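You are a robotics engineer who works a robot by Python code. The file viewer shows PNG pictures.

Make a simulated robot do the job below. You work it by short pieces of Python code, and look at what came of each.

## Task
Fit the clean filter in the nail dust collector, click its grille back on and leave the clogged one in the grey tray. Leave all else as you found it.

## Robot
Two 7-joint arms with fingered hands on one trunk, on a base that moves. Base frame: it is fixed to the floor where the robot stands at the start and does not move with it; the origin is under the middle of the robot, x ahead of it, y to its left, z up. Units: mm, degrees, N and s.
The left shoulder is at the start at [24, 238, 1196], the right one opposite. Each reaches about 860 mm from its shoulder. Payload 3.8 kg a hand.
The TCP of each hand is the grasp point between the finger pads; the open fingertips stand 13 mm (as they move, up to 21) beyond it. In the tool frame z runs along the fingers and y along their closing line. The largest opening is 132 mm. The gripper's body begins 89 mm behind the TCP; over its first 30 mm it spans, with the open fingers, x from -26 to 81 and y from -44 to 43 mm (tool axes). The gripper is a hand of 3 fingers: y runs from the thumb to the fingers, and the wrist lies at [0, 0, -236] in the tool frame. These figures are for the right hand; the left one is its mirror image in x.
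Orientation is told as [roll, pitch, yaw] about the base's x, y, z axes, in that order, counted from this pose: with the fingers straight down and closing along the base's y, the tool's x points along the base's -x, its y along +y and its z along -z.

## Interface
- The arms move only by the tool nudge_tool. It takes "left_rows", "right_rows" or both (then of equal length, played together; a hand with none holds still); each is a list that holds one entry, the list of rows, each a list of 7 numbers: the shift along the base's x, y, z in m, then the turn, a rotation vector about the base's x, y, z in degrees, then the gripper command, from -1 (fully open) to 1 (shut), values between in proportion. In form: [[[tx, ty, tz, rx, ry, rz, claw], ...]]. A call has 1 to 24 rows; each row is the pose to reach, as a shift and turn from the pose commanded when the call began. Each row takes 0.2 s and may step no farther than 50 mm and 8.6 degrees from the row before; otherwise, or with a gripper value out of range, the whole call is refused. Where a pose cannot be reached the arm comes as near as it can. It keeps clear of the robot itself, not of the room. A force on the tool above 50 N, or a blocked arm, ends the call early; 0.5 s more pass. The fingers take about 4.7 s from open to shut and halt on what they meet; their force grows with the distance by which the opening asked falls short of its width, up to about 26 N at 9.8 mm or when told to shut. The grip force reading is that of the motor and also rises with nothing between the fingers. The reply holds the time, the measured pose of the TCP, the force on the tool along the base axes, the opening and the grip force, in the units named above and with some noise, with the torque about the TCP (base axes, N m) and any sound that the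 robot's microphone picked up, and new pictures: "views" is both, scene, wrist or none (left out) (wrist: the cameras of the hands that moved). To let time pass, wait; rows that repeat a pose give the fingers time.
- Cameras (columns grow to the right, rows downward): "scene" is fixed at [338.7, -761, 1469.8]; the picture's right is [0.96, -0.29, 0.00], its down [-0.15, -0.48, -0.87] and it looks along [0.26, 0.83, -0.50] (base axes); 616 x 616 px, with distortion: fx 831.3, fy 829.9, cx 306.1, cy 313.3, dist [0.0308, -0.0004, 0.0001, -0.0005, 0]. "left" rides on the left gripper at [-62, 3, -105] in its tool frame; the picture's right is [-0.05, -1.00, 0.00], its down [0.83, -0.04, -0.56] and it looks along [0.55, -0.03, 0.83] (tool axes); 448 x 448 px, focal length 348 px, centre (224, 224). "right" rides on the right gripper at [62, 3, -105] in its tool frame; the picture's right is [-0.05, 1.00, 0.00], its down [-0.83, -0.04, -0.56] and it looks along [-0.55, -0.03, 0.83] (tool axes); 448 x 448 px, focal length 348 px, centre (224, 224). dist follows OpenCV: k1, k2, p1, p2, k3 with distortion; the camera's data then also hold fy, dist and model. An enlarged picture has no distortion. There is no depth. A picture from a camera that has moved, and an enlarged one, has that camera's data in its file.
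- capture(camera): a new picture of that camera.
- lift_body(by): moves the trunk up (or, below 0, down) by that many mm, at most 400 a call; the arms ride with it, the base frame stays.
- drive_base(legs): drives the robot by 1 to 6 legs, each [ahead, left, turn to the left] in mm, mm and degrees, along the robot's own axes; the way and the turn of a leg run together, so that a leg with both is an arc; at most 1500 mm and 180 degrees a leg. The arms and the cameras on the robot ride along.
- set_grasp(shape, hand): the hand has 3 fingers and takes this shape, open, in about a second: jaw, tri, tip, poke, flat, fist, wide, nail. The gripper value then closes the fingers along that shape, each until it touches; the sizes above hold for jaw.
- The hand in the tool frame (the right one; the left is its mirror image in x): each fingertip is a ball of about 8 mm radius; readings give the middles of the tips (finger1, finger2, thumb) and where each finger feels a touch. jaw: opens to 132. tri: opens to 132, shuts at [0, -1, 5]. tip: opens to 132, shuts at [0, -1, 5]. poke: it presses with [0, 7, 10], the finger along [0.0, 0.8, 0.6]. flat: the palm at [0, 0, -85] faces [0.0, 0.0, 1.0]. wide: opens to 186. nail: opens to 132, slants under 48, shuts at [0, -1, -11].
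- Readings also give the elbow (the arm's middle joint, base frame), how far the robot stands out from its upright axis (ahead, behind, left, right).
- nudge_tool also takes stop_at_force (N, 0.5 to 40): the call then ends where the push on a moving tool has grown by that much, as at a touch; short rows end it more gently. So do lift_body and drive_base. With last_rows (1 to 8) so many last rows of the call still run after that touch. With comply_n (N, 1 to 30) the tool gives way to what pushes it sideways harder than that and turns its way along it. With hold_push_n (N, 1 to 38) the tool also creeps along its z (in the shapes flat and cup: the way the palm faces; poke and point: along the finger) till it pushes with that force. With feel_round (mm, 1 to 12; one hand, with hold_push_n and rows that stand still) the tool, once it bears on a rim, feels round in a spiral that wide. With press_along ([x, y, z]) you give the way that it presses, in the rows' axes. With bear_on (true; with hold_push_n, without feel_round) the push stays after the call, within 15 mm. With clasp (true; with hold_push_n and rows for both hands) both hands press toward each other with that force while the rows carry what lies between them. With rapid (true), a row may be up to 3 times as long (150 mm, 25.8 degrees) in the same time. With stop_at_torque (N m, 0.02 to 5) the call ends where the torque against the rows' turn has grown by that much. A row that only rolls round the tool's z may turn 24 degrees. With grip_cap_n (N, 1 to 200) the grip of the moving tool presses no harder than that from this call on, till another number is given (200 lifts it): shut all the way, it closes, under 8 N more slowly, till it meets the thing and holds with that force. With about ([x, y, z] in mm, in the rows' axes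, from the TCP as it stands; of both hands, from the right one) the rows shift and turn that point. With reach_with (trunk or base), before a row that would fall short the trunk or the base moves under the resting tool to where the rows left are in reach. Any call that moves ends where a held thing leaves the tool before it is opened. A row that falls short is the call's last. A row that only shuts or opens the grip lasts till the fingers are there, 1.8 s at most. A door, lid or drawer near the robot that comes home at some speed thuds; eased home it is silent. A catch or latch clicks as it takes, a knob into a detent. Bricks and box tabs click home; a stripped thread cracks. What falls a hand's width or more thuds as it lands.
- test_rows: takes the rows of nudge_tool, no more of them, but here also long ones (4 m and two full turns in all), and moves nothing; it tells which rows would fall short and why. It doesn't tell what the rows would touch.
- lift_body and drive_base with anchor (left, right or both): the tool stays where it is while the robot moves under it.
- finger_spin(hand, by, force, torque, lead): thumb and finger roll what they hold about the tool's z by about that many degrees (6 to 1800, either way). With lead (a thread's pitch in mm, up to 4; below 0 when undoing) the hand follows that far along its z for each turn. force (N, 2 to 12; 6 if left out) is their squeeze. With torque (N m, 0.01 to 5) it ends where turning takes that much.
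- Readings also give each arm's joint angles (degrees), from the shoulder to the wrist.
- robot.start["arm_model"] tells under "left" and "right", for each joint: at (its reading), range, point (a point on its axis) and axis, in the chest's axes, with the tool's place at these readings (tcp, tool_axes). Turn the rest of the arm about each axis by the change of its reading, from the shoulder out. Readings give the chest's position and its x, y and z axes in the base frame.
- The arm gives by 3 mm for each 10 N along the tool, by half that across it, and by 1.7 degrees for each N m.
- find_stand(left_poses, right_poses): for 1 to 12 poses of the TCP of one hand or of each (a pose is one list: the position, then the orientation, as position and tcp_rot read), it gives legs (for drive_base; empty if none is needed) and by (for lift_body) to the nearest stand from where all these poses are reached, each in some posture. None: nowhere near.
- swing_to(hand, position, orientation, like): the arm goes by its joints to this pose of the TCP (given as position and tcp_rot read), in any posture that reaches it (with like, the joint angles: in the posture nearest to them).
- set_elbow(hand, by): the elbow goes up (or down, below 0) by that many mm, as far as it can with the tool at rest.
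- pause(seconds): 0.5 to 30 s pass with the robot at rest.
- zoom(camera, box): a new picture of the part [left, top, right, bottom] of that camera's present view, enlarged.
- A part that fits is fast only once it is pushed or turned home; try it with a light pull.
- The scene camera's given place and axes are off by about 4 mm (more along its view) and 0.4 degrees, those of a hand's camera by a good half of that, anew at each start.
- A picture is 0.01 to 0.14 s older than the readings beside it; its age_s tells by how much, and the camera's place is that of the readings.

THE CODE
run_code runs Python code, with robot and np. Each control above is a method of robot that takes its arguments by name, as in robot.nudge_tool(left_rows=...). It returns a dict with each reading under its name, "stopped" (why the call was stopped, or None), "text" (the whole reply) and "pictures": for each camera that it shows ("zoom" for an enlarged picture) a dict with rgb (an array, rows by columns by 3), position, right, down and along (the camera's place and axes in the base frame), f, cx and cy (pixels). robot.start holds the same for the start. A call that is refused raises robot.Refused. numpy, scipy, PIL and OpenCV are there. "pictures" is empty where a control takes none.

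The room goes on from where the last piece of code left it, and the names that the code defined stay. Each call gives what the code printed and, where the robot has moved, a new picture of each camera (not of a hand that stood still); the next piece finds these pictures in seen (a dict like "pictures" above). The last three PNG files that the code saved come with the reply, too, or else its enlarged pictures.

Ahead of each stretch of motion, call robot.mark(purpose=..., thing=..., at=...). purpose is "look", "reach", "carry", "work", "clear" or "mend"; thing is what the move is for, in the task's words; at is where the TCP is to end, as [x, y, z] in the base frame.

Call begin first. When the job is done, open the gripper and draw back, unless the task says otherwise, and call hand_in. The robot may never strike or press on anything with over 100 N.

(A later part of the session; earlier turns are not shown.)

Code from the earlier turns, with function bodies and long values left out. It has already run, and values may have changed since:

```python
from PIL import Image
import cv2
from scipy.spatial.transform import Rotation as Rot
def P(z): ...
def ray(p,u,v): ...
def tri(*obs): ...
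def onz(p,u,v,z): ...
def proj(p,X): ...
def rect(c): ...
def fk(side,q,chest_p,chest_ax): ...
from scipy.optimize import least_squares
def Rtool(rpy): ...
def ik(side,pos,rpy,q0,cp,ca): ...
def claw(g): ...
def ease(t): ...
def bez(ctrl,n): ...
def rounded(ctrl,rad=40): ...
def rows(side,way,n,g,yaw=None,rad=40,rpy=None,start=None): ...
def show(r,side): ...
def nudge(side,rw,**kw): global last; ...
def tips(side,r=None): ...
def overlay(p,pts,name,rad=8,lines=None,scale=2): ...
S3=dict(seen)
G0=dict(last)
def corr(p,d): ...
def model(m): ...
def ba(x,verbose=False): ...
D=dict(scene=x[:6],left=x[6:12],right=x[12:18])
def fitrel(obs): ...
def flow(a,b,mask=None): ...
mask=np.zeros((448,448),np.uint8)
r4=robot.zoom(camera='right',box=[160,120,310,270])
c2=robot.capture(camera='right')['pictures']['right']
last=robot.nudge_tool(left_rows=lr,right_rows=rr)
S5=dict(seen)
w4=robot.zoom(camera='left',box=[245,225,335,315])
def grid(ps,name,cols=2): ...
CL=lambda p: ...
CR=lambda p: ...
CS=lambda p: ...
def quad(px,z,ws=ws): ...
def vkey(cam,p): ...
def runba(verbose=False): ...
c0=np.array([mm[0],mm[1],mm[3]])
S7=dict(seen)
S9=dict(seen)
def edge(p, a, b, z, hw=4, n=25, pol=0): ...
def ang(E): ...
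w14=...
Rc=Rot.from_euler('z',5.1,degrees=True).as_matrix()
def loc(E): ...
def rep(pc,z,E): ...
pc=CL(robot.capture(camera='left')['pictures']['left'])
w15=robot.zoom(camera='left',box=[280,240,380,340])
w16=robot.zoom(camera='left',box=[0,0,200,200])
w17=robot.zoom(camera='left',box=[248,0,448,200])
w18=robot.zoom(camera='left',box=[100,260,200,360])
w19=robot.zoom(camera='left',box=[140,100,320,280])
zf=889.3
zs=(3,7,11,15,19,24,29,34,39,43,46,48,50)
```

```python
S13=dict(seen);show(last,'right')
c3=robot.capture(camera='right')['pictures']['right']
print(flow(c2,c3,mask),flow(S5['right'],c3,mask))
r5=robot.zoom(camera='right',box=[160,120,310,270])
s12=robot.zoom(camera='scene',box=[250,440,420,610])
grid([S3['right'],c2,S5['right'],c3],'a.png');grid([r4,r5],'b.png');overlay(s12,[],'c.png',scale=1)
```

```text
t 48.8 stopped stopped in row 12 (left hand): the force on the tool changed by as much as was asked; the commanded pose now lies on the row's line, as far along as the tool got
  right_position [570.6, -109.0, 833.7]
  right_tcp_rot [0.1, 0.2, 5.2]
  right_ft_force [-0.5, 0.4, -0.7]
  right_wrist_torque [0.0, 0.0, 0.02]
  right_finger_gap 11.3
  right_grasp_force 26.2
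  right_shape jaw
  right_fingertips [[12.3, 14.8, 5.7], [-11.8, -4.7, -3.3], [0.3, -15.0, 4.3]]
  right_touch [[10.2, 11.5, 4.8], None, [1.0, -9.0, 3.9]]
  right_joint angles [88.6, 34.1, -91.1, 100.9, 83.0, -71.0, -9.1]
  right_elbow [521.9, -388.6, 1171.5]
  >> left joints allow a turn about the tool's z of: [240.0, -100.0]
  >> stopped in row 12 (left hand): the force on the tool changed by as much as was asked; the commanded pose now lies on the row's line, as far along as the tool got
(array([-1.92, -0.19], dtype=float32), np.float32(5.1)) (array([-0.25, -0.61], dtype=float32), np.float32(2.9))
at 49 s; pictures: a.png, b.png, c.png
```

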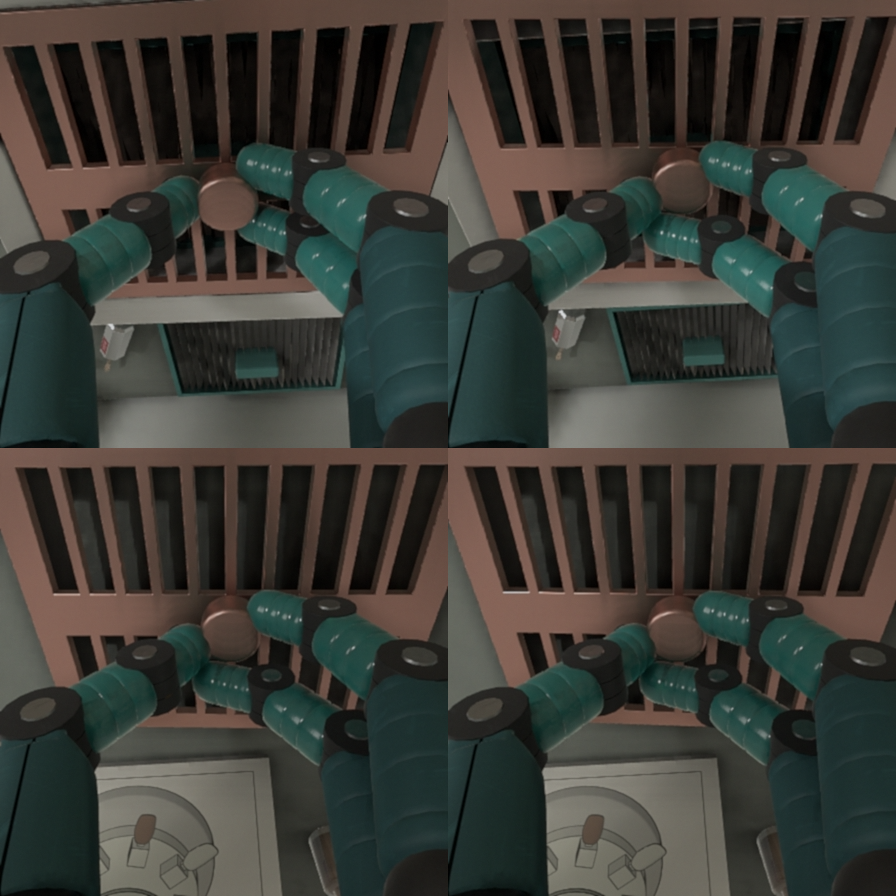

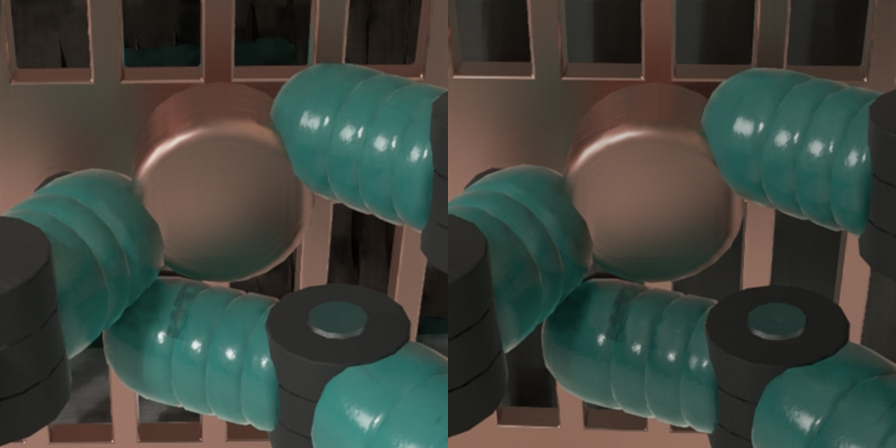

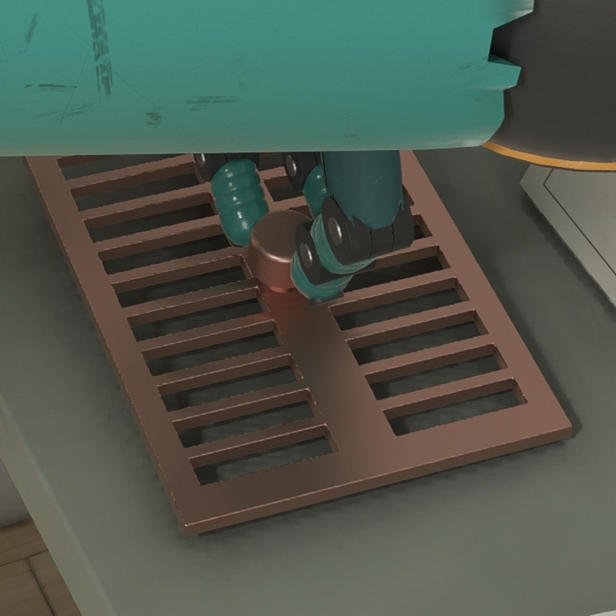

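```python
def pink(p):
    im=P(p)['rgb'].astype(np.float32);v=(im[...,0]-im[...,1]);return np.clip((v-8)/20,0,1).astype(np.float32)
def handmask(p):
    m=np.zeros((448,448),np.uint8)
    cv2.fillPoly(m,[np.array([(0,12),(447,0),(447,190),(345,172),(345,135),(235,135),(190,165),(110,190),(60,235),(20,235),(0,150)])],255)
    cv2.fillPoly(m,[np.array([(150,275),(185,245),(190,262),(262,275),(290,300),(130,305)])],255)
    return m
ref=S3['right']
def grille_in_hand(cur,H0):
    cc,H=cv2.findTransformECC(pink(cur),pink(ref),np.linalg.inv(H0).astype(np.float32),cv2.MOTION_HOMOGRAPHY,(3,200,1e-6),handmask(ref),5)
    H=np.linalg.inv(H.astype(float))
    pts=np.array([(u,v) for u in (20,120,220,320,420) for v in (30,100,160)]+[(60,220),(160,295),(280,292)],float)
    q=cv2.perspectiveTransform(pts[None],H)[0]
    pr=CR(ref);X=np.array([onz(pr,*p,865.8) for p in pts])
    def f(v):
        Rr=Rot.from_rotvec(np.radians(v[3:])).as_matrix()
        return np.concatenate([proj(pr,c0+v[:3]+Rr@(x-c0))-u for x,u in zip(X,q)])
    s=least_squares(f,np.zeros(6));print('ecc',round(cc,3),'rel',s.x.round(2),'rms px',np.sqrt((s.fun**2).mean()).round(2))
    v=s.x;Rr=Rot.from_rotvec(np.radians(v[3:]))
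    p0=np.array(G0['right_position']);pt=c0+Rr.inv().apply(p0-c0-v[:3])
    rt=(Rr.inv()*Rot.from_euler('xyz',G0['right_tcp_rot'],degrees=True)).as_euler('xyz',degrees=True)
    return H,pt.round(1),rt.round(2)
H0,_=cv2.findHomography(np.array([(5,47),(48,169),(415,149),(61,210),(220,295),(408,24)],float),np.array([(19,19),(55,145),(414,146),(67,185),(216,278),(422,17)],float))
H2,pt,rt=grille_in_hand(c2,H0);print(pt,rt)
H3,pt,rt=grille_in_hand(S5['right'],H0);print(pt,rt)
H3,pt,rt=grille_in_hand(c3,H0);print(pt,rt)
wv=cv2.warpPerspective(pink(ref),H3,(448,448));Image.fromarray((np.dstack([wv,pink(c3),pink(c3)])*255).astype(np.uint8)).resize((896,896)).save('a.png')
```

```text
ecc 0.964 rel [-3.94  2.19 -4.77 -1.2  -0.07 -2.63] rms px 0.12
[576.5 116.  885.1] [ 1.3  -0.07  7.73]
ecc 0.937 rel [-3.98  1.42 -4.26  1.43  1.38 -2.42] rms px 0.36
[576.  117.6 884.8] [-1.48 -1.22  7.54]
ecc 0.929 rel [-4.26  1.24 -3.95  3.58  2.8  -2.23] rms px 0.49
[575.8 118.5 884.7] [-3.77 -2.39  7.41]
at 49 s; pictures: a.png
```

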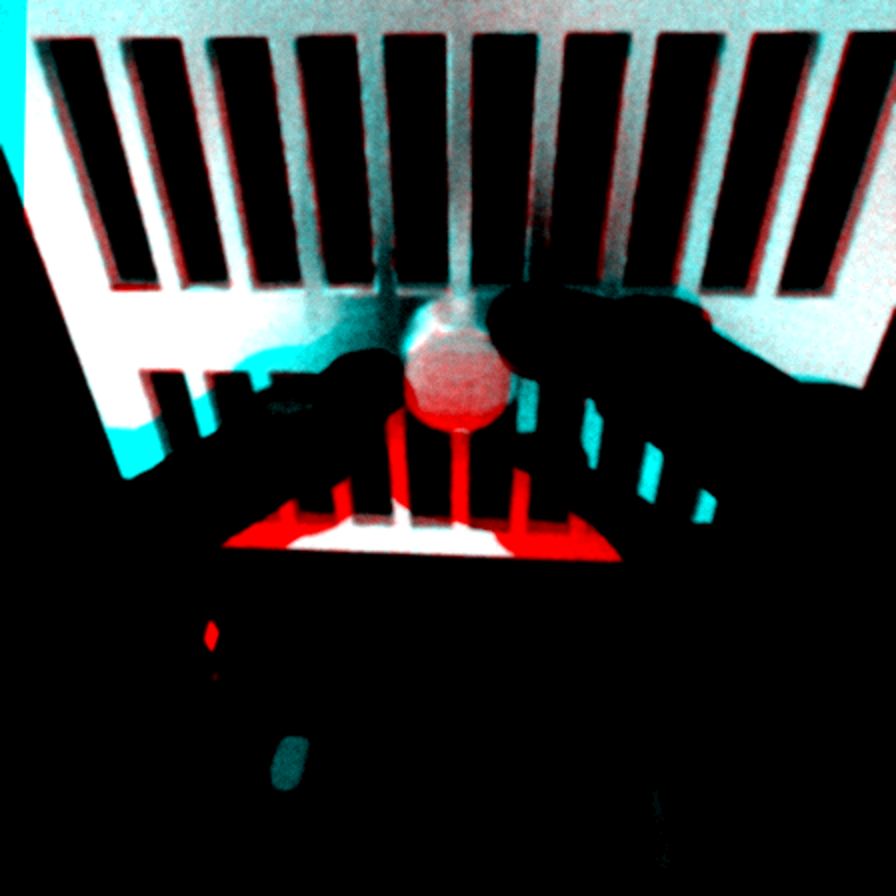

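```python
robot.mark(purpose='clear',thing='clean filter',at=[665,275,970])
nudge('left',[[[0,0,0,0,0,0,claw(28)]]])
lr=rows('left',[[572,120.1,945],[665,275,970]],20,claw(28),yaw=65,rad=45)
for i,row in enumerate(lr[0]):
    if row[2]>0.045: row[6]=-1.0
rr=rows('right',[[570.6,-109,925],[575.8,118.5,925],[575.8,118.5,899]],20,1,rpy=[-3.8,-2.4,7.4],rad=30)
print(np.c_[(np.array(lr[0])[:,:3]*1000+last['left_position']).round(0),(np.array(rr[0])[:,:3]*1000+last['right_position']).round(0)])
t=robot.test_rows(left_rows=lr,right_rows=rr)['text'];print(t)
if last['left_finger_gap']>22 and t.startswith('every'):
    robot.mark(purpose='carry',thing='grille',at=[575.8,118.5,899])
    last=robot.nudge_tool(left_rows=lr,right_rows=rr);show(last,'right');show(last,'left')
    s13=robot.zoom(camera='scene',box=[190,300,390,500])
```

```text
t 50.3 stopped None
  left_position [572.2, 120.1, 856.0]
  left_tcp_rot [0.1, 0.0, 95.2]
  left_ft_force [-0.3, -0.2, 0.0]
  left_mean force [0.12, 0.23, 1.06]
  left_wrist_torque [-0.04, 0.04, 0.01]
  left_finger_gap 31.2
  left_grasp_force 13.5
  left_shape jaw
  left_fingertips [[-12.1, 18.9, 4.4], [11.5, 23.3, 4.4], [0.1, -23.1, 3.4]]
  left_joint angles [68.7, 62.6, -71.2, 114.9, -101.7, 80.6, 72.3]
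  left_elbow [430.8, 378.9, 1147.5]
  >> left joints allow a turn about the tool's z of: [240.0, -100.0]
[[ 572.  120.  858.  571. -109.  836.]
 [ 572.  120.  863.  571. -109.  843.]
 [ 572.  120.  872.  571. -109.  854.]
 [ 572.  120.  883.  571. -109.  868.]
 [ 572.  120.  896.  571. -109.  885.]
 [ 572.  121.  912.  571. -108.  904.]
 [ 575.  125.  928.  571.  -96.  921.]
 [ 581.  135.  941.  571.  -74.  925.]
 [ 590.  150.  949.  572.  -50.  925.]
 [ 599.  166.  952.  573.  -26.  925.]
 [ 609.  182.  955.  573.   -1.  925.]
 [ 619.  198.  958.  574.   23.  925.]
 [ 628.  213.  960.  574.   46.  925.]
 [ 637.  228.  962.  575.   67.  925.]
 [ 645.  241.  964.  575.   86.  925.]
 [ 651.  252.  966.  575.  103.  924.]
 [ 657.  262.  968.  576.  116.  918.]
 [ 661.  269.  969.  576.  118.  908.]
 [ 664.  273.  970.  576.  118.  901.]
 [ 665.  275.  970.  576.  118.  899.]]
every row is in reach
left fingertips at the last pose, as now bent (base frame): [[653.0, 294.0, 967.0], [639.0, 274.0, 967.0], [686.0, 265.0, 968.0]]
right fingertips at the last pose, as now bent (base frame): [[561.0, 131.0, 892.0], [587.0, 115.0, 902.0], [577.0, 103.0, 896.0]]
t 54.7 stopped None
  right_position [576.3, 119.4, 898.7]
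  right_tcp_rot [-3.6, -2.4, 7.6]
  right_ft_force [-0.1, -0.6, -0.6]
  right_wrist_torque [0.01, -0.03, 0.01]
  right_finger_gap 11.3
  right_grasp_force 26.1
  right_shape jaw
  right_fingertips [[12.3, 14.8, 5.7], [-11.8, -4.7, -3.3], [0.3, -15.0, 4.3]]
  right_touch [[10.3, 10.5, 5.7], None, [1.0, -9.1, 2.9]]
  right_joint angles [103.1, -6.7, -84.1, 53.0, 92.4, -82.1, -17.7]
  right_elbow [481.0, -147.5, 1187.3]
  >> left joints allow a turn about the tool's z of: [180.0, -160.0]
  >> right joints allow a turn about the tool's z of: [190.0, -150.0]
t 54.7 stopped None
  left_position [665.5, 275.4, 969.2]
  left_tcp_rot [0.0, 0.1, 65.1]
  left_ft_force [-0.2, -0.6, 0.7]
  left_wrist_torque [0.03, -0.04, -0.02]
  left_finger_gap 130.5
  left_grasp_force 0.1
  left_shape jaw
  left_fingertips [[-12.1, 73.8, 5.4], [11.9, 73.8, 5.2], [0.4, -75.0, 3.9]]
  left_joint angles [74.7, 75.0, -62.7, 91.1, -86.9, 89.2, 7.9]
  left_elbow [400.9, 409.3, 1207.2]
  >> left joints allow a turn about the tool's z of: [180.0, -160.0]
  >> right joints allow a turn about the tool's z of: [190.0, -150.0]
at 55 s; pictures: scene, right, left, 113_zoom.png
```

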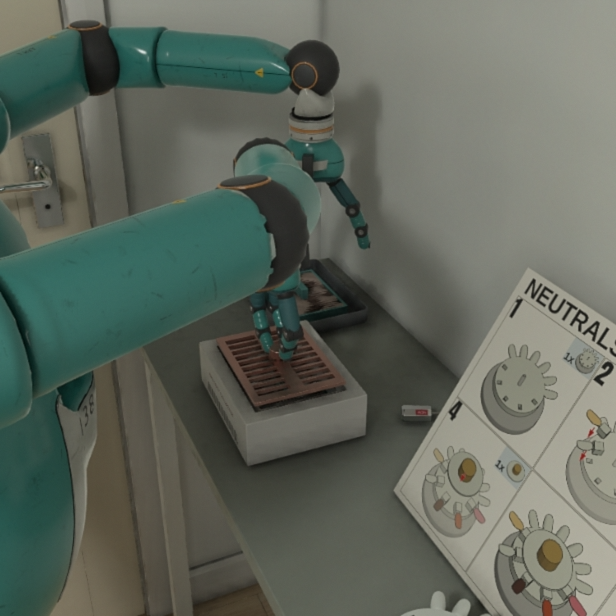

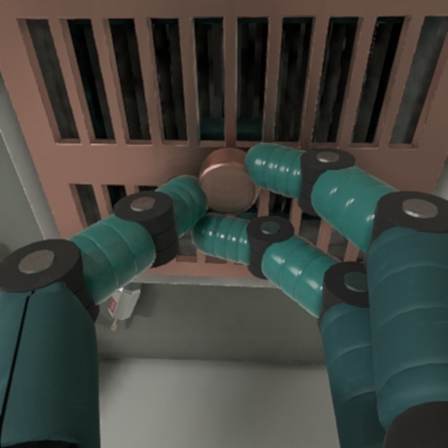

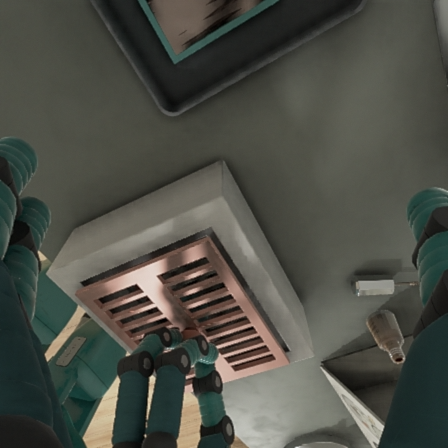

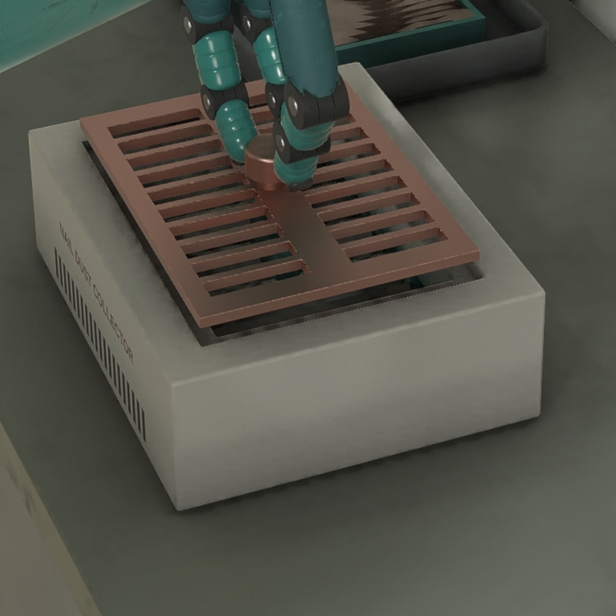

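```python
S14=dict(seen)
c4=robot.capture(camera='right')['pictures']['right']
H4,pt,rt=grille_in_hand(c4,H3);print(pt,rt)
sA=robot.zoom(camera='scene',box=[200,325,240,365]);sB=robot.zoom(camera='scene',box=[235,388,275,428]);sC=robot.zoom(camera='scene',box=[325,366,365,406])
lA=robot.zoom(camera='left',box=[45,250,120,325]);lB=robot.zoom(camera='left',box=[172,198,247,273]);lC=robot.zoom(camera='left',box=[250,315,325,390])
grid([sA,sB,sC],'a.png');grid([lA,lB,lC],'b.png')
```

```text
ecc 0.931 rel [-4.4   1.39 -4.79  3.51  2.4  -2.26] rms px 0.19
[576.  118.4 885.5] [-3.65 -2.01  7.43]
at 55 s; pictures: a.png, b.png
```

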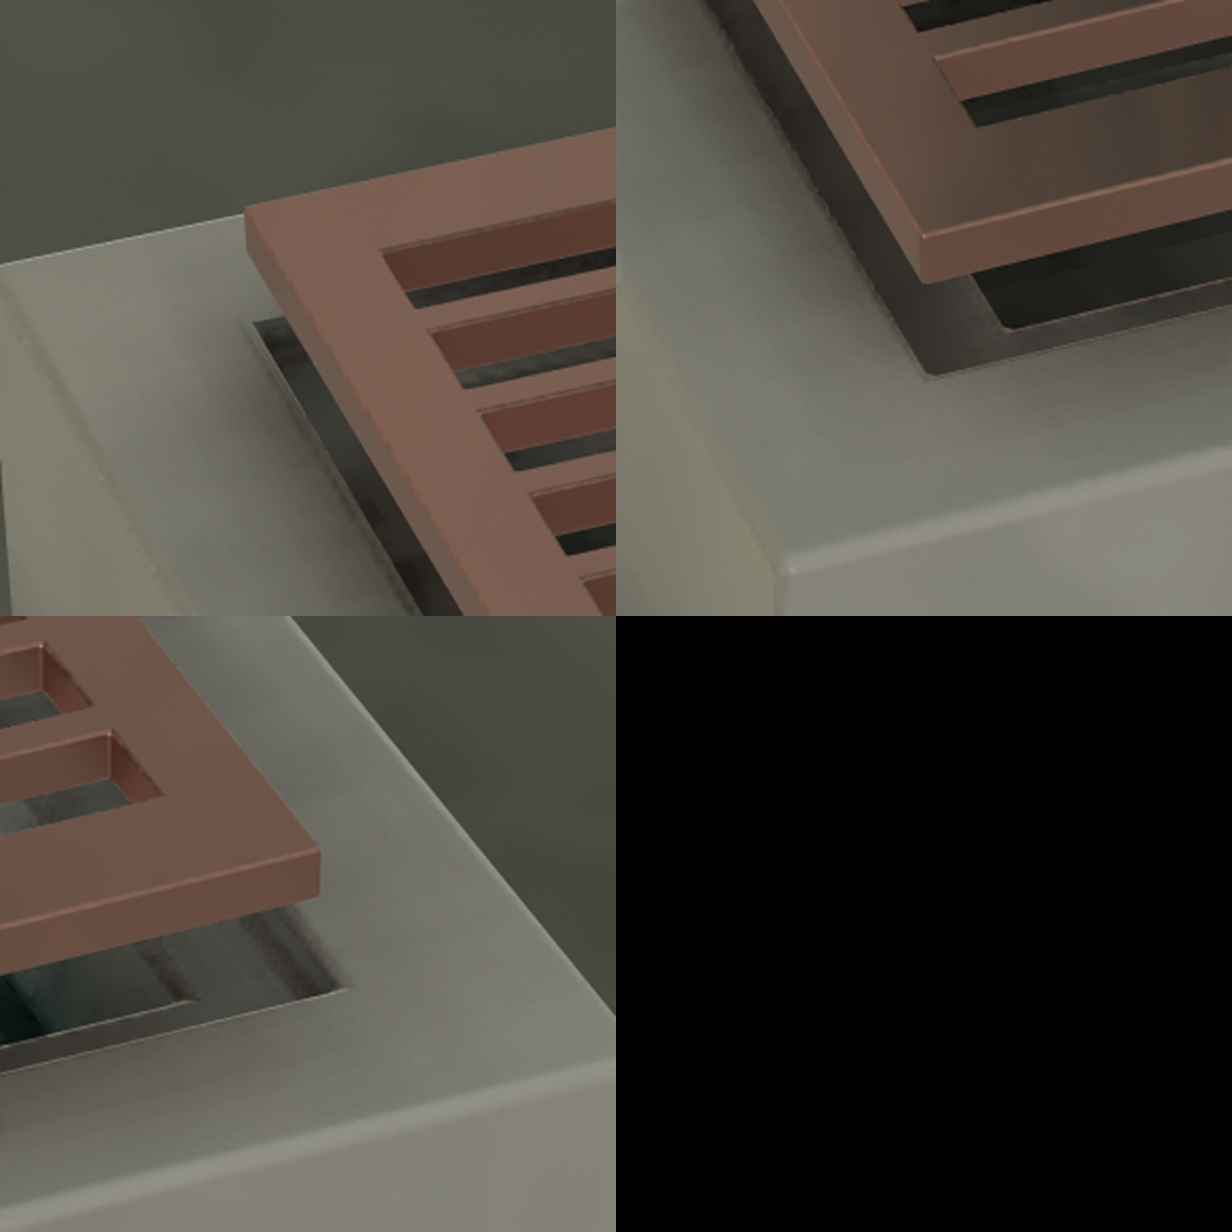

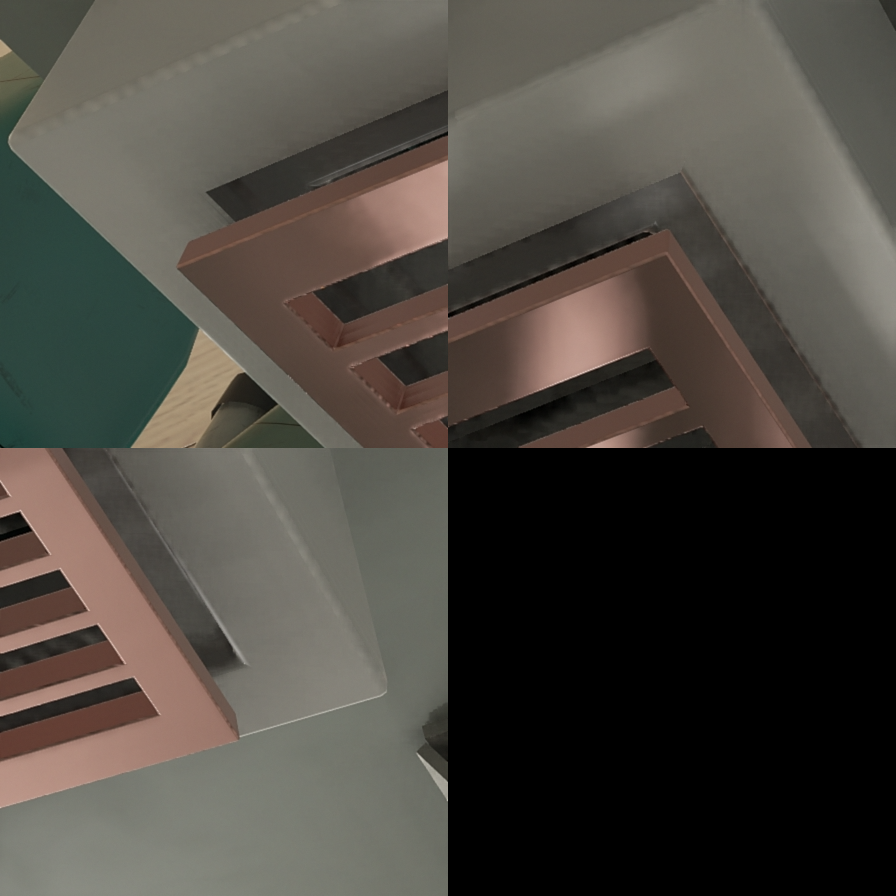

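```python
def fitrel2(obs):
    def f(v):
        Rr=Rot.from_rotvec(np.radians(v[3:6])).as_matrix();res=[]
        for cam,p,n,a,b in obs:
            pc=corr(p,D[cam]);Y=onz(pc,*a,c0[2]);l=(Y-c0)@Rc;Yi=Y-Rc@(np.sign(l)*[1,1,0])*v[6]
            X=c0+v[:3]+Rr@(Yi-c0);w=(X-pc['position'])@pc['along']
            res+=list((proj(pc,X)-b)*w/pc['f'])
        return res
    s=least_squares(f,np.zeros(7));return s.x.round(2),np.round(s.fun,1)
print(fitrel2([('scene',sA,'FL',(250,322),(245,208)),('scene',sB,'NL',(930-616,378),(924-616,236)),('scene',sC,'NR',(348,989-616),(321,849-616)),
 ('left',lA,'FL',(205,192),(177,267)),('left',lB,'FR',(684-448,171),(667-448,253)),('left',lC,'NR',(247,665-448),(239,739-448))]))
```

```text
(array([-1.28, -0.19, 13.1 ,  0.05, -0.32,  0.07,  1.32]), array([ 0.1, -0.1, -0.1,  0. , -0.3,  0.1,  0.1, -0. , -0.3, -0. ,  0.5,
        0.1]))
at 55 s; pictures: none, as the robot has not moved
```

```python
robot.mark(purpose='work',thing='grille',at=[577.4,119.4,884])
zs=(2.5,5,7.5,10,12,14,15.5,17,18.5)
nudge('right',[[[1.1*min(1,z/5)/1000,0,-z/1000,0,0.3*min(1,z/5),0,1] for z in zs]],stop_at_force=10)
s14=robot.zoom(camera='scene',box=[190,300,390,500])
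l8=robot.zoom(camera='left',box=[40,140,330,430])
```

```text
t 56.9 stopped stopped in row 8 (right hand): the force on the tool changed by as much as was asked; the commanded pose now lies on the row's line, as far along as the tool got
  right_position [574.6, 118.2, 886.9]
  right_tcp_rot [-3.7, -2.4, 7.6]
  right_ft_force [0.9, 1.0, 3.6]
  right_wrist_torque [-0.08, -0.01, 0.01]
  right_finger_gap 11.3
  right_grasp_force 25.9
  right_shape jaw
  right_fingertips [[12.3, 14.8, 5.7], [-12.4, -5.8, -2.9], [0.3, -15.0, 4.3]]
  right_touch [[9.9, 11.0, 5.1], None, [1.4, -8.9, 3.2]]
  right_joint angles [102.0, -7.5, -84.6, 51.9, 91.5, -81.5, -18.1]
  right_elbow [477.9, -147.1, 1176.1]
  >> right joints allow a turn about the tool's z of: [190.0, -150.0]
  >> stopped in row 8 (right hand): the force on the tool changed by as much as was asked; the commanded pose now lies on the row's line, as far along as the tool got
at 57 s; pictures: scene, right, 123_zoom.png, 124_zoom.png
```

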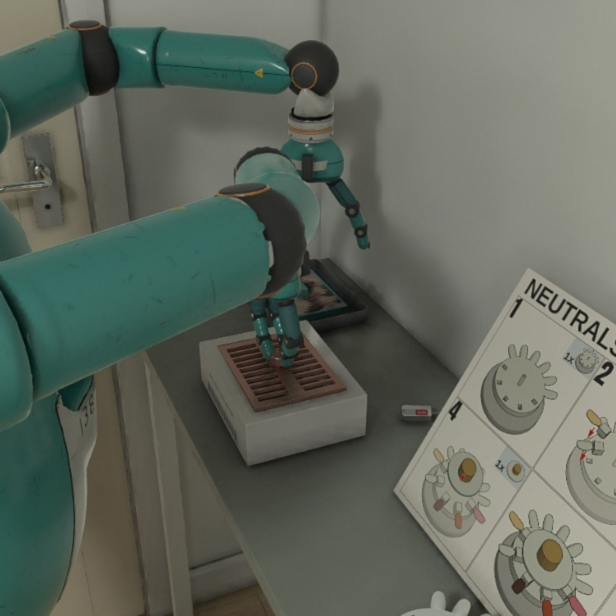

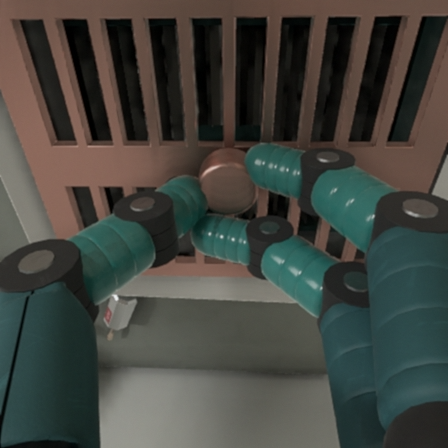

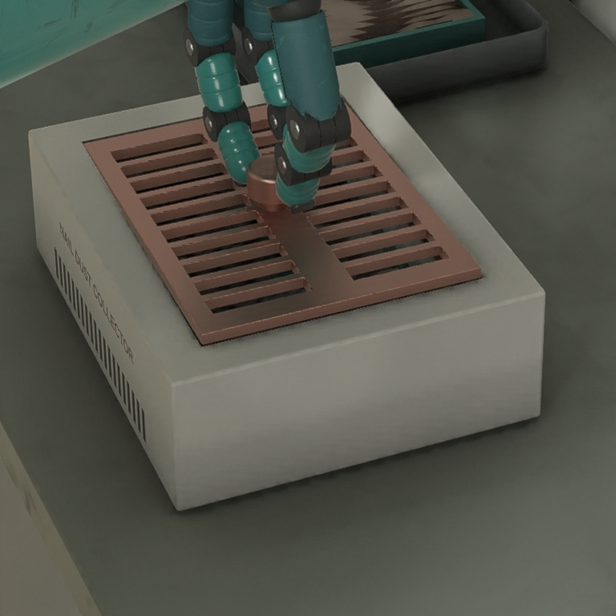

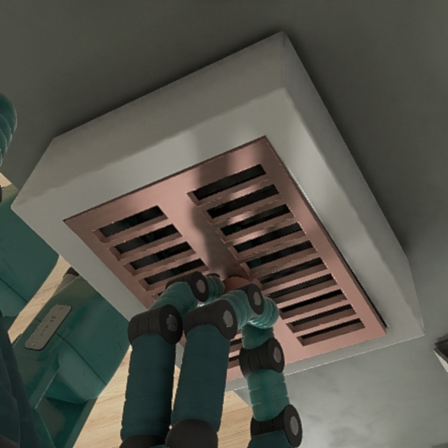

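```python
def corners():
    global sA2,sB2,sC2,lA2,lB2,lC2
    sA2=robot.zoom(camera='scene',box=[200,325,240,365]);sB2=robot.zoom(camera='scene',box=[235,388,275,428]);sC2=robot.zoom(camera='scene',box=[325,366,365,406])
    lA2=robot.zoom(camera='left',box=[45,250,120,325]);lB2=robot.zoom(camera='left',box=[172,198,247,273]);lC2=robot.zoom(camera='left',box=[250,315,325,390])
    grid([sA2,sB2,sC2],'a.png');grid([lA2,lB2,lC2],'b.png')
corners()
```

```text
at 57 s; pictures: a.png, b.png
```

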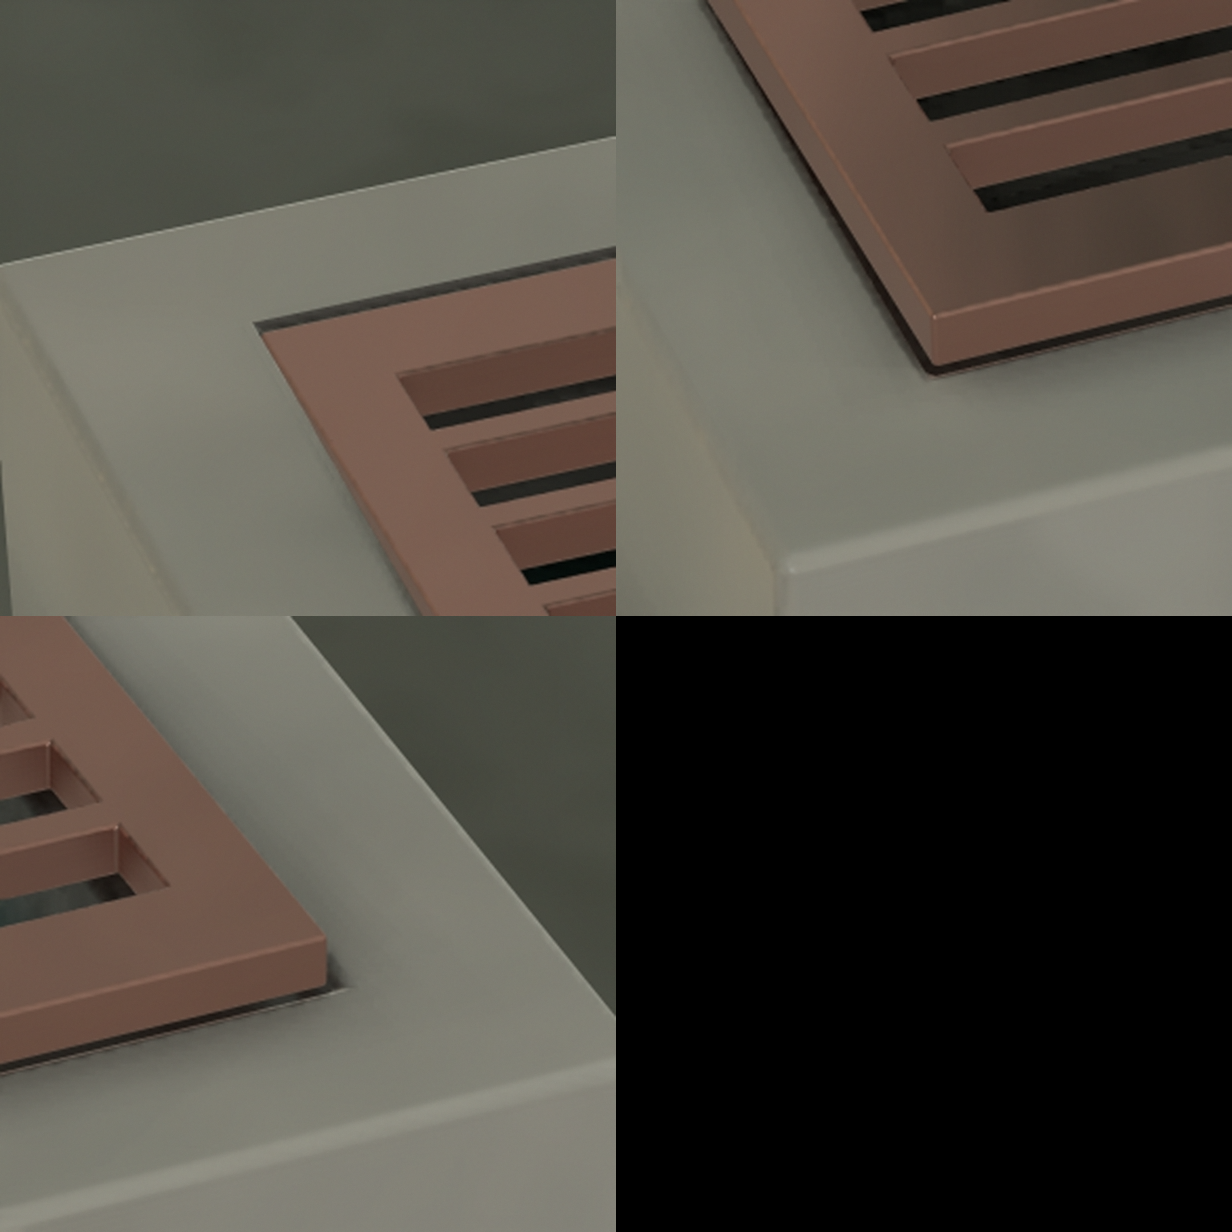

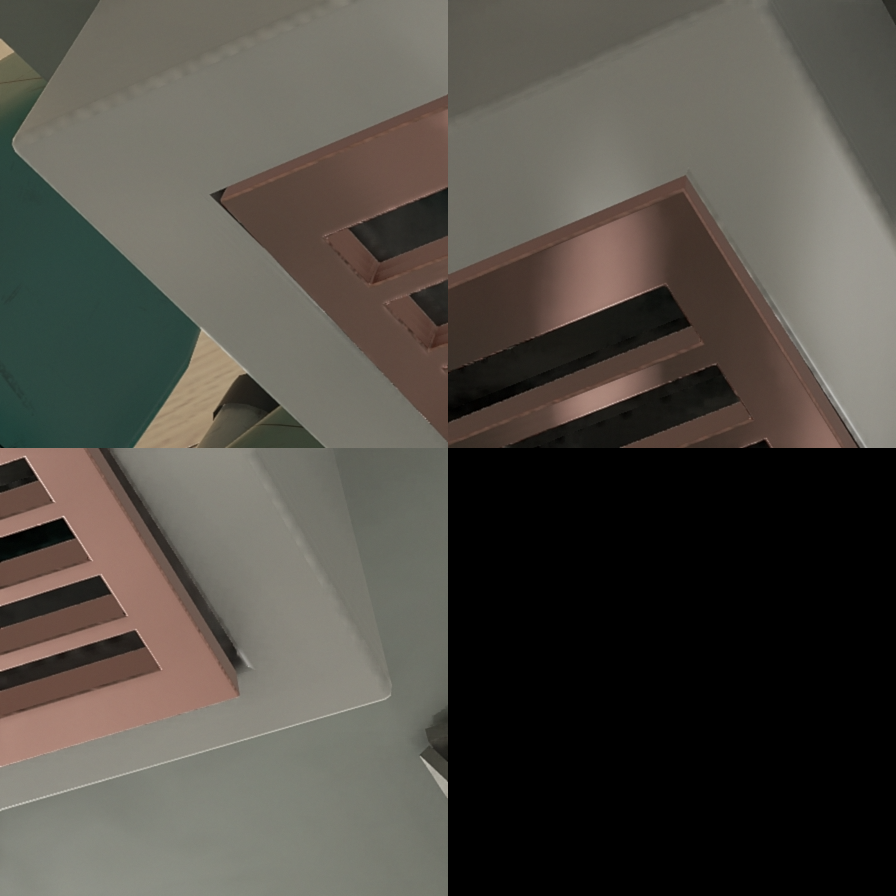

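```python
v,res=fitrel2([('scene',sA2,'FL',(250,322),(262,334)),('scene',sB2,'NL',(930-616,378),(936-616,316)),('scene',sC2,'NR',(348,989-616),(327,938-616)),
 ('left',lA2,'FL',(209,194),(221,199)),('left',lB2,'FR',(689-448,173),(686-448,189)),('left',lC2,'NR',(251,668-448),(239,695-448))]);print(v,res)
if abs(v[0])<1 and abs(v[1])<1:
    robot.mark(purpose='work',thing='grille',at=[575,118.5,882])
    nudge('right',[[[0,0,-z/1000,0,0,0,1] for z in (1.5,3,4.5,6,7.5,9,10.5)]],stop_at_force=22)
    corners()
```

```text
[-0.53 -0.49  2.33 -1.9  -0.1  -0.05  1.3 ] [ 0.2 -0.1 -0.3  0.1 -0.3  0.1  0.2  0.  -0.3 -0.1  0.5  0.1]
t 58.6 stopped None
  right_position [575.7, 117.8, 886.4]
  right_tcp_rot [-3.5, -2.5, 7.4]
  right_ft_force [1.3, 0.3, 20.7]
  right_wrist_torque [0.07, 0.1, 0.01]
  right_finger_gap 13.0
  right_grasp_force 26.2
  right_shape jaw
  right_fingertips [[12.3, 16.7, 5.1], [-11.5, -6.9, -3.7], [-0.5, -14.4, 3.6]]
  right_touch [[10.0, 11.7, 4.2], [-6.3, -3.9, 0.2], [0.7, -9.2, 3.4]]
  right_joint angles [101.5, -7.6, -84.6, 51.7, 91.2, -81.2, -18.2]
  right_elbow [479.7, -151.2, 1177.1]
  >> right joints allow a turn about the tool's z of: [190.0, -150.0]
at 59 s; pictures: scene, a.png, b.png
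```

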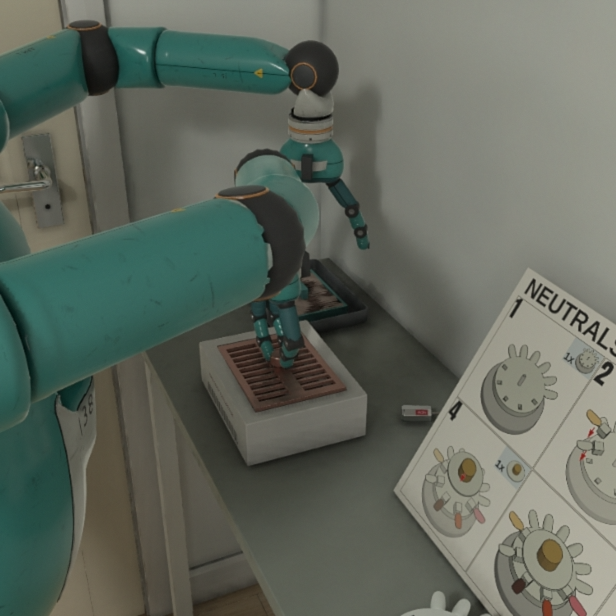

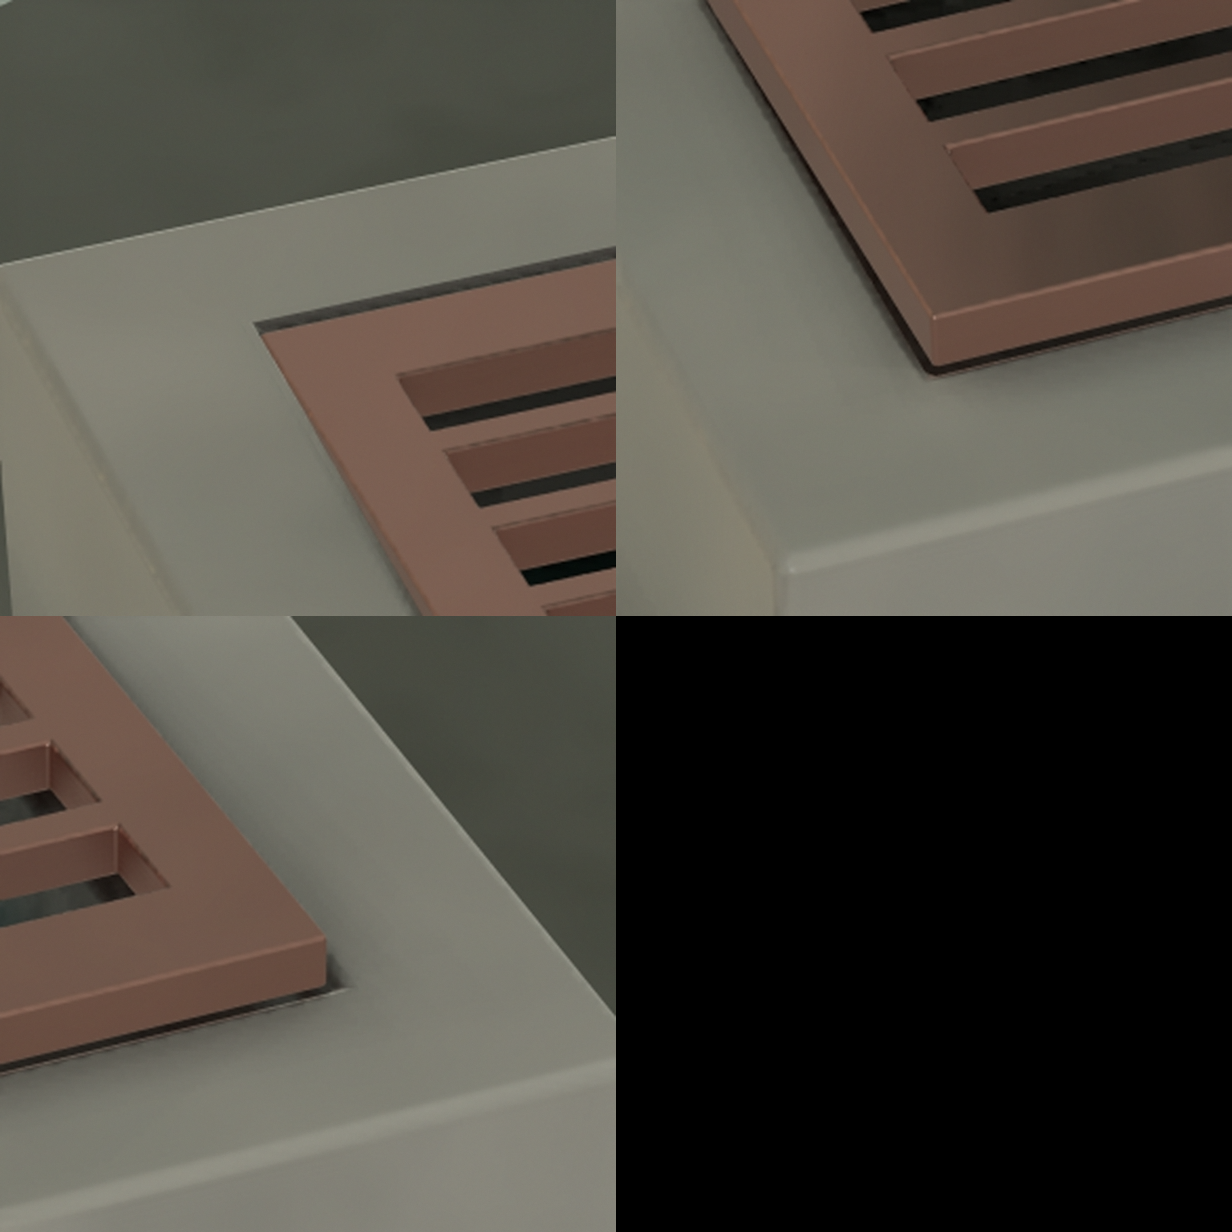

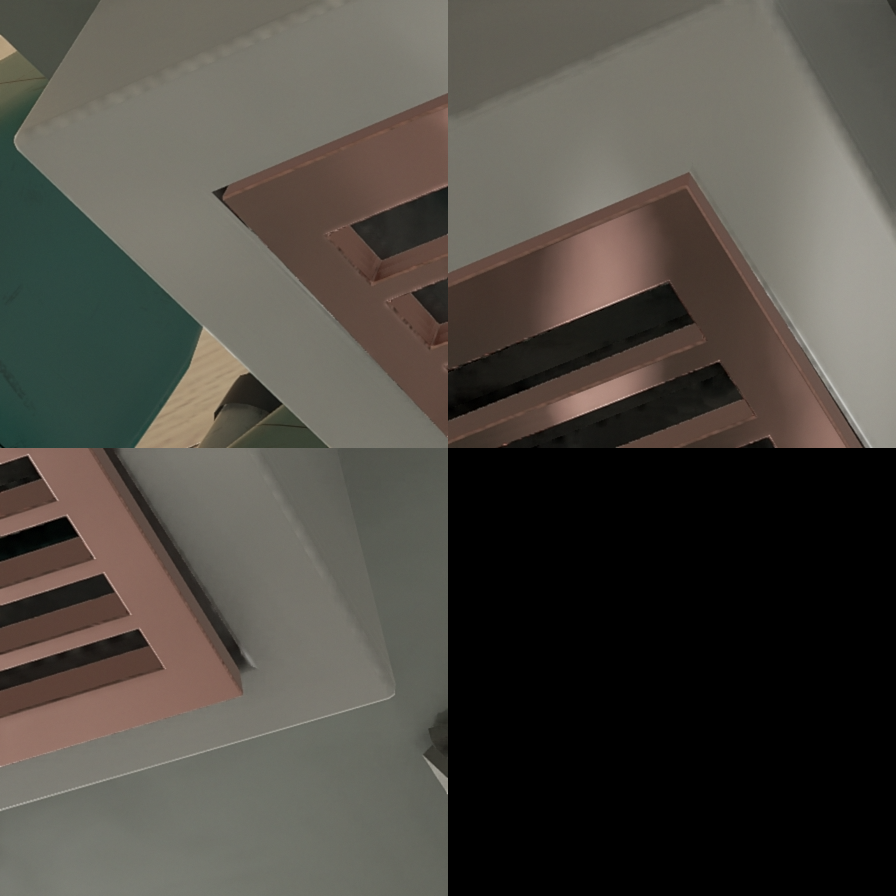

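```python
robot.mark(purpose='mend',thing='grille',at=[576,120.5,885])
nudge('right',[[[x/1000,y/1000,z/1000,0,0,0,1] for x,y,z in ((0,0.3,4.5),(0.1,1,8.5),(0.3,2,9),(0.4,3,8.5))]])
corners()
```

```text
t 59.5 stopped None
  right_position [577.6, 120.0, 885.1]
  right_tcp_rot [-3.5, -2.2, 7.5]
  right_ft_force [-0.7, -5.3, 1.7]
  right_wrist_torque [0.11, 0.09, 0.0]
  right_finger_gap 12.1
  right_grasp_force 26.0
  right_shape jaw
  right_fingertips [[12.3, 16.7, 5.1], [-12.6, -5.7, -3.5], [-0.5, -14.4, 3.6]]
  right_touch [[10.9, 12.3, 6.4], None, [0.8, -8.7, 1.7]]
  right_joint angles [101.6, -7.9, -84.3, 51.1, 91.2, -81.6, -18.6]
  right_elbow [477.6, -146.7, 1175.3]
  >> right joints allow a turn about the tool's z of: [190.0, -150.0]
at 60 s; pictures: scene, a.png, b.png
```

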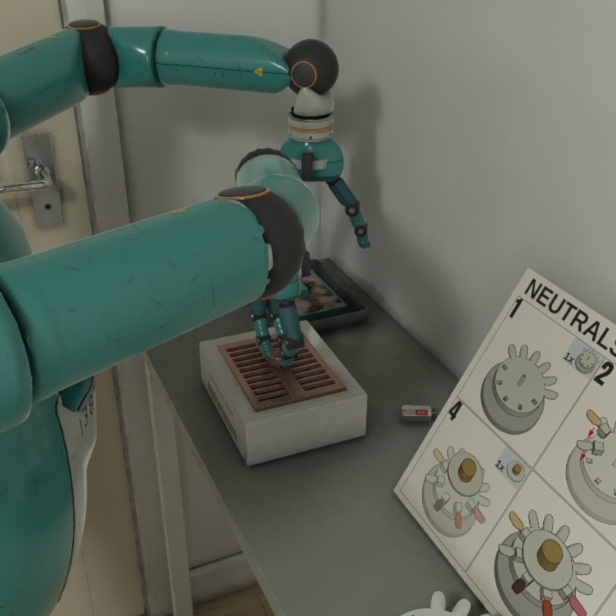

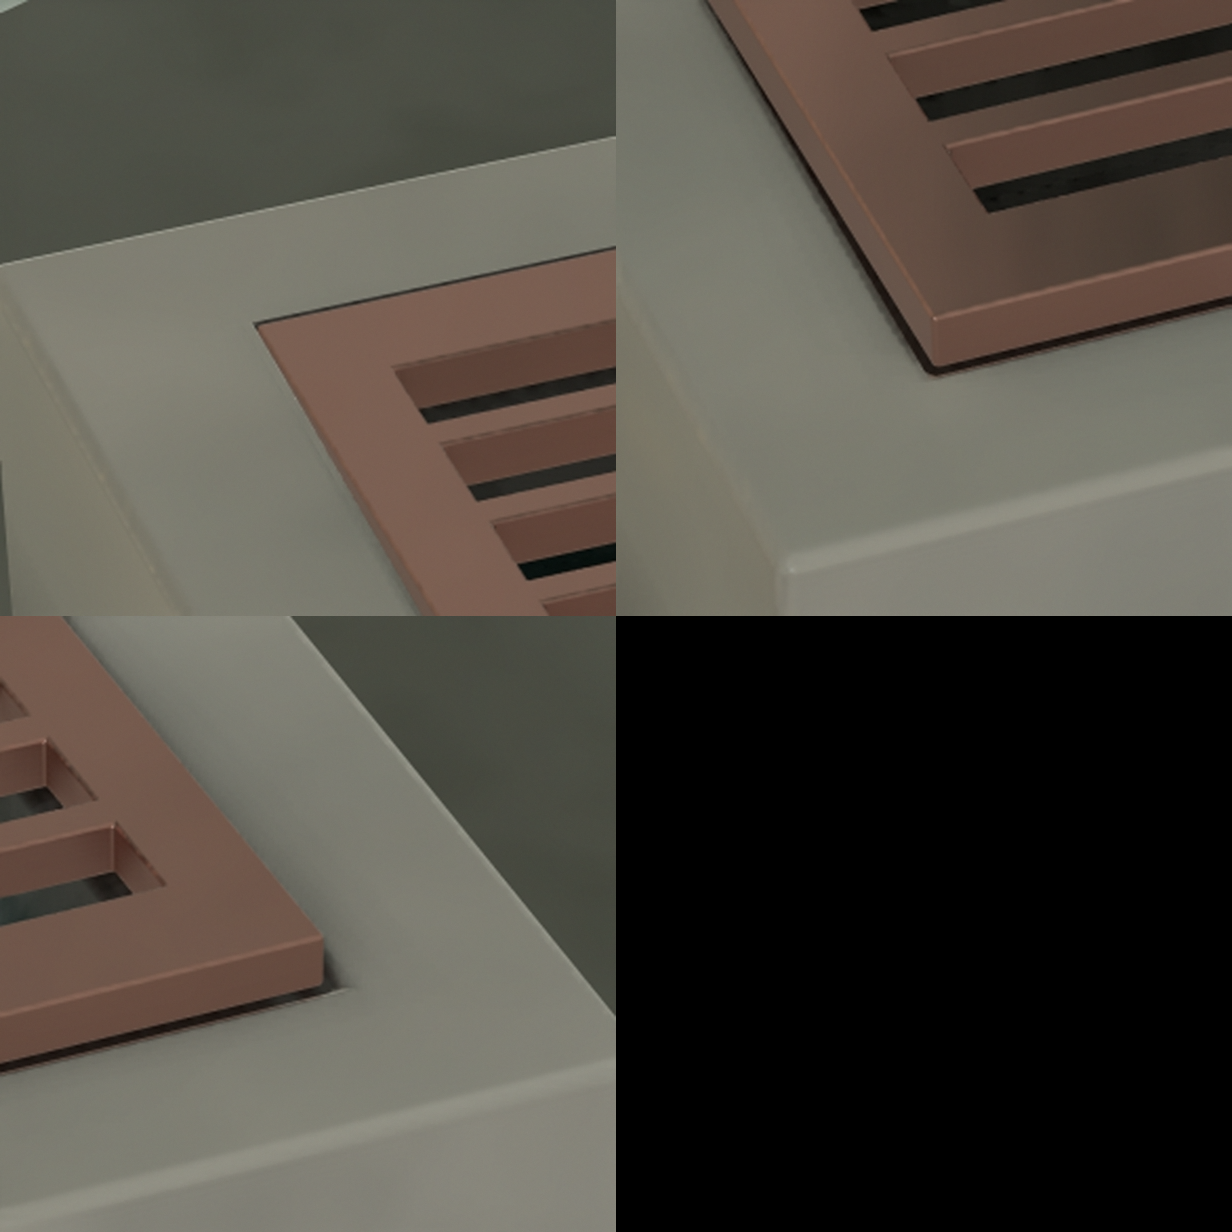

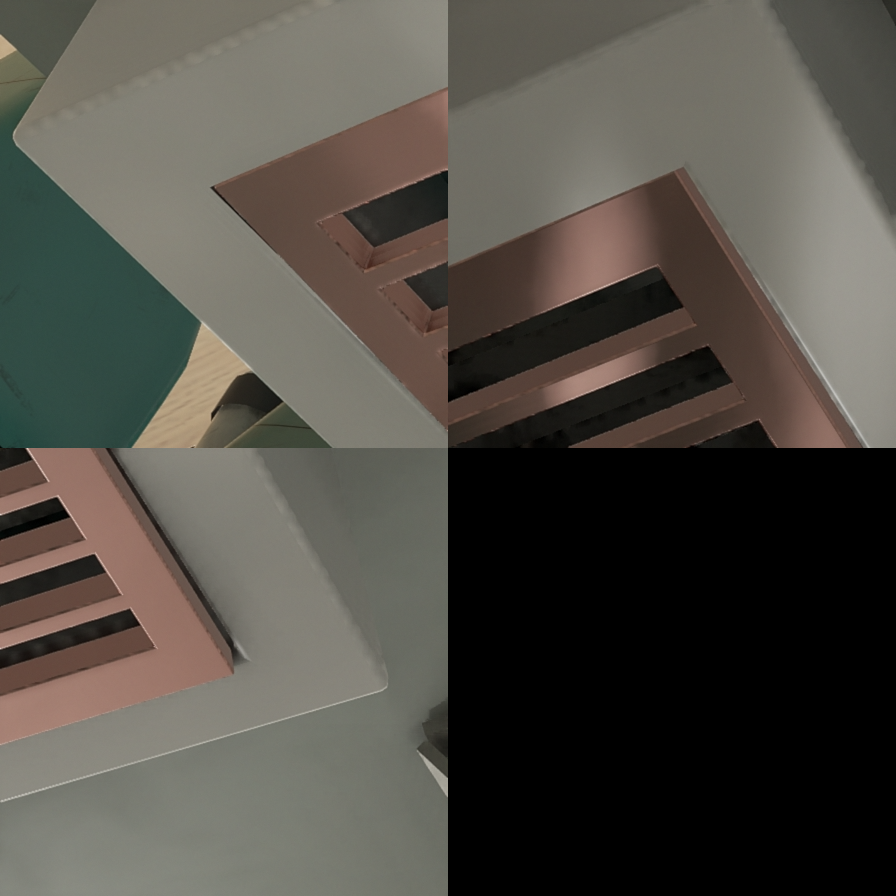

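```python
v,res=fitrel2([('scene',sA2,'FL',(250,322),(258,325)),('scene',sB2,'NL',(930-616,378),(936-616,318)),('scene',sC2,'NR',(348,989-616),(323,936-616)),
 ('left',lA2,'FL',(209,187),(215,187)),('left',lB2,'FR',(685-448,165),(676-448,172)),('left',lC2,'NR',(249,659-448),(233,673-448))]);print(v,res)
robot.mark(purpose='work',thing='grille',at=[576.5,119.5,883])
nudge('right',[[[0,-1.3*min(1,z/4.5)/1000,-z/1000,1.2*min(1,z/4.5),0,0,1] for z in (1.5,3,4.5,6,7.5,9,10.5)]],stop_at_force=22)
corners()
```

```text
[-0.47  1.02  1.86 -1.41 -0.11  0.08  1.36] [ 0.2 -0.1 -0.3  0.  -0.4  0.2  0.2 -0.  -0.5 -0.   0.7  0.1]
t 61.1 stopped None
  right_position [577.5, 118.6, 882.6]
  right_tcp_rot [-2.3, -2.4, 7.5]
  right_ft_force [-0.7, -5.0, 19.3]
  right_wrist_torque [0.09, 0.15, 0.02]
  right_finger_gap 13.2
  right_grasp_force 25.9
  right_shape jaw
  right_fingertips [[12.3, 16.7, 5.1], [-11.9, -5.5, -3.7], [-0.5, -14.4, 3.6]]
  right_touch [[9.9, 11.0, 5.5], [-6.7, -5.3, 1.1], [0.9, -8.8, 3.5]]
  right_joint angles [100.8, -6.8, -84.2, 52.8, 90.6, -80.3, -18.0]
  right_elbow [481.5, -152.7, 1175.2]
  >> right joints allow a turn about the tool's z of: [190.0, -150.0]
  >> heard: snap
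at 61 s; pictures: scene, a.png, b.png
```

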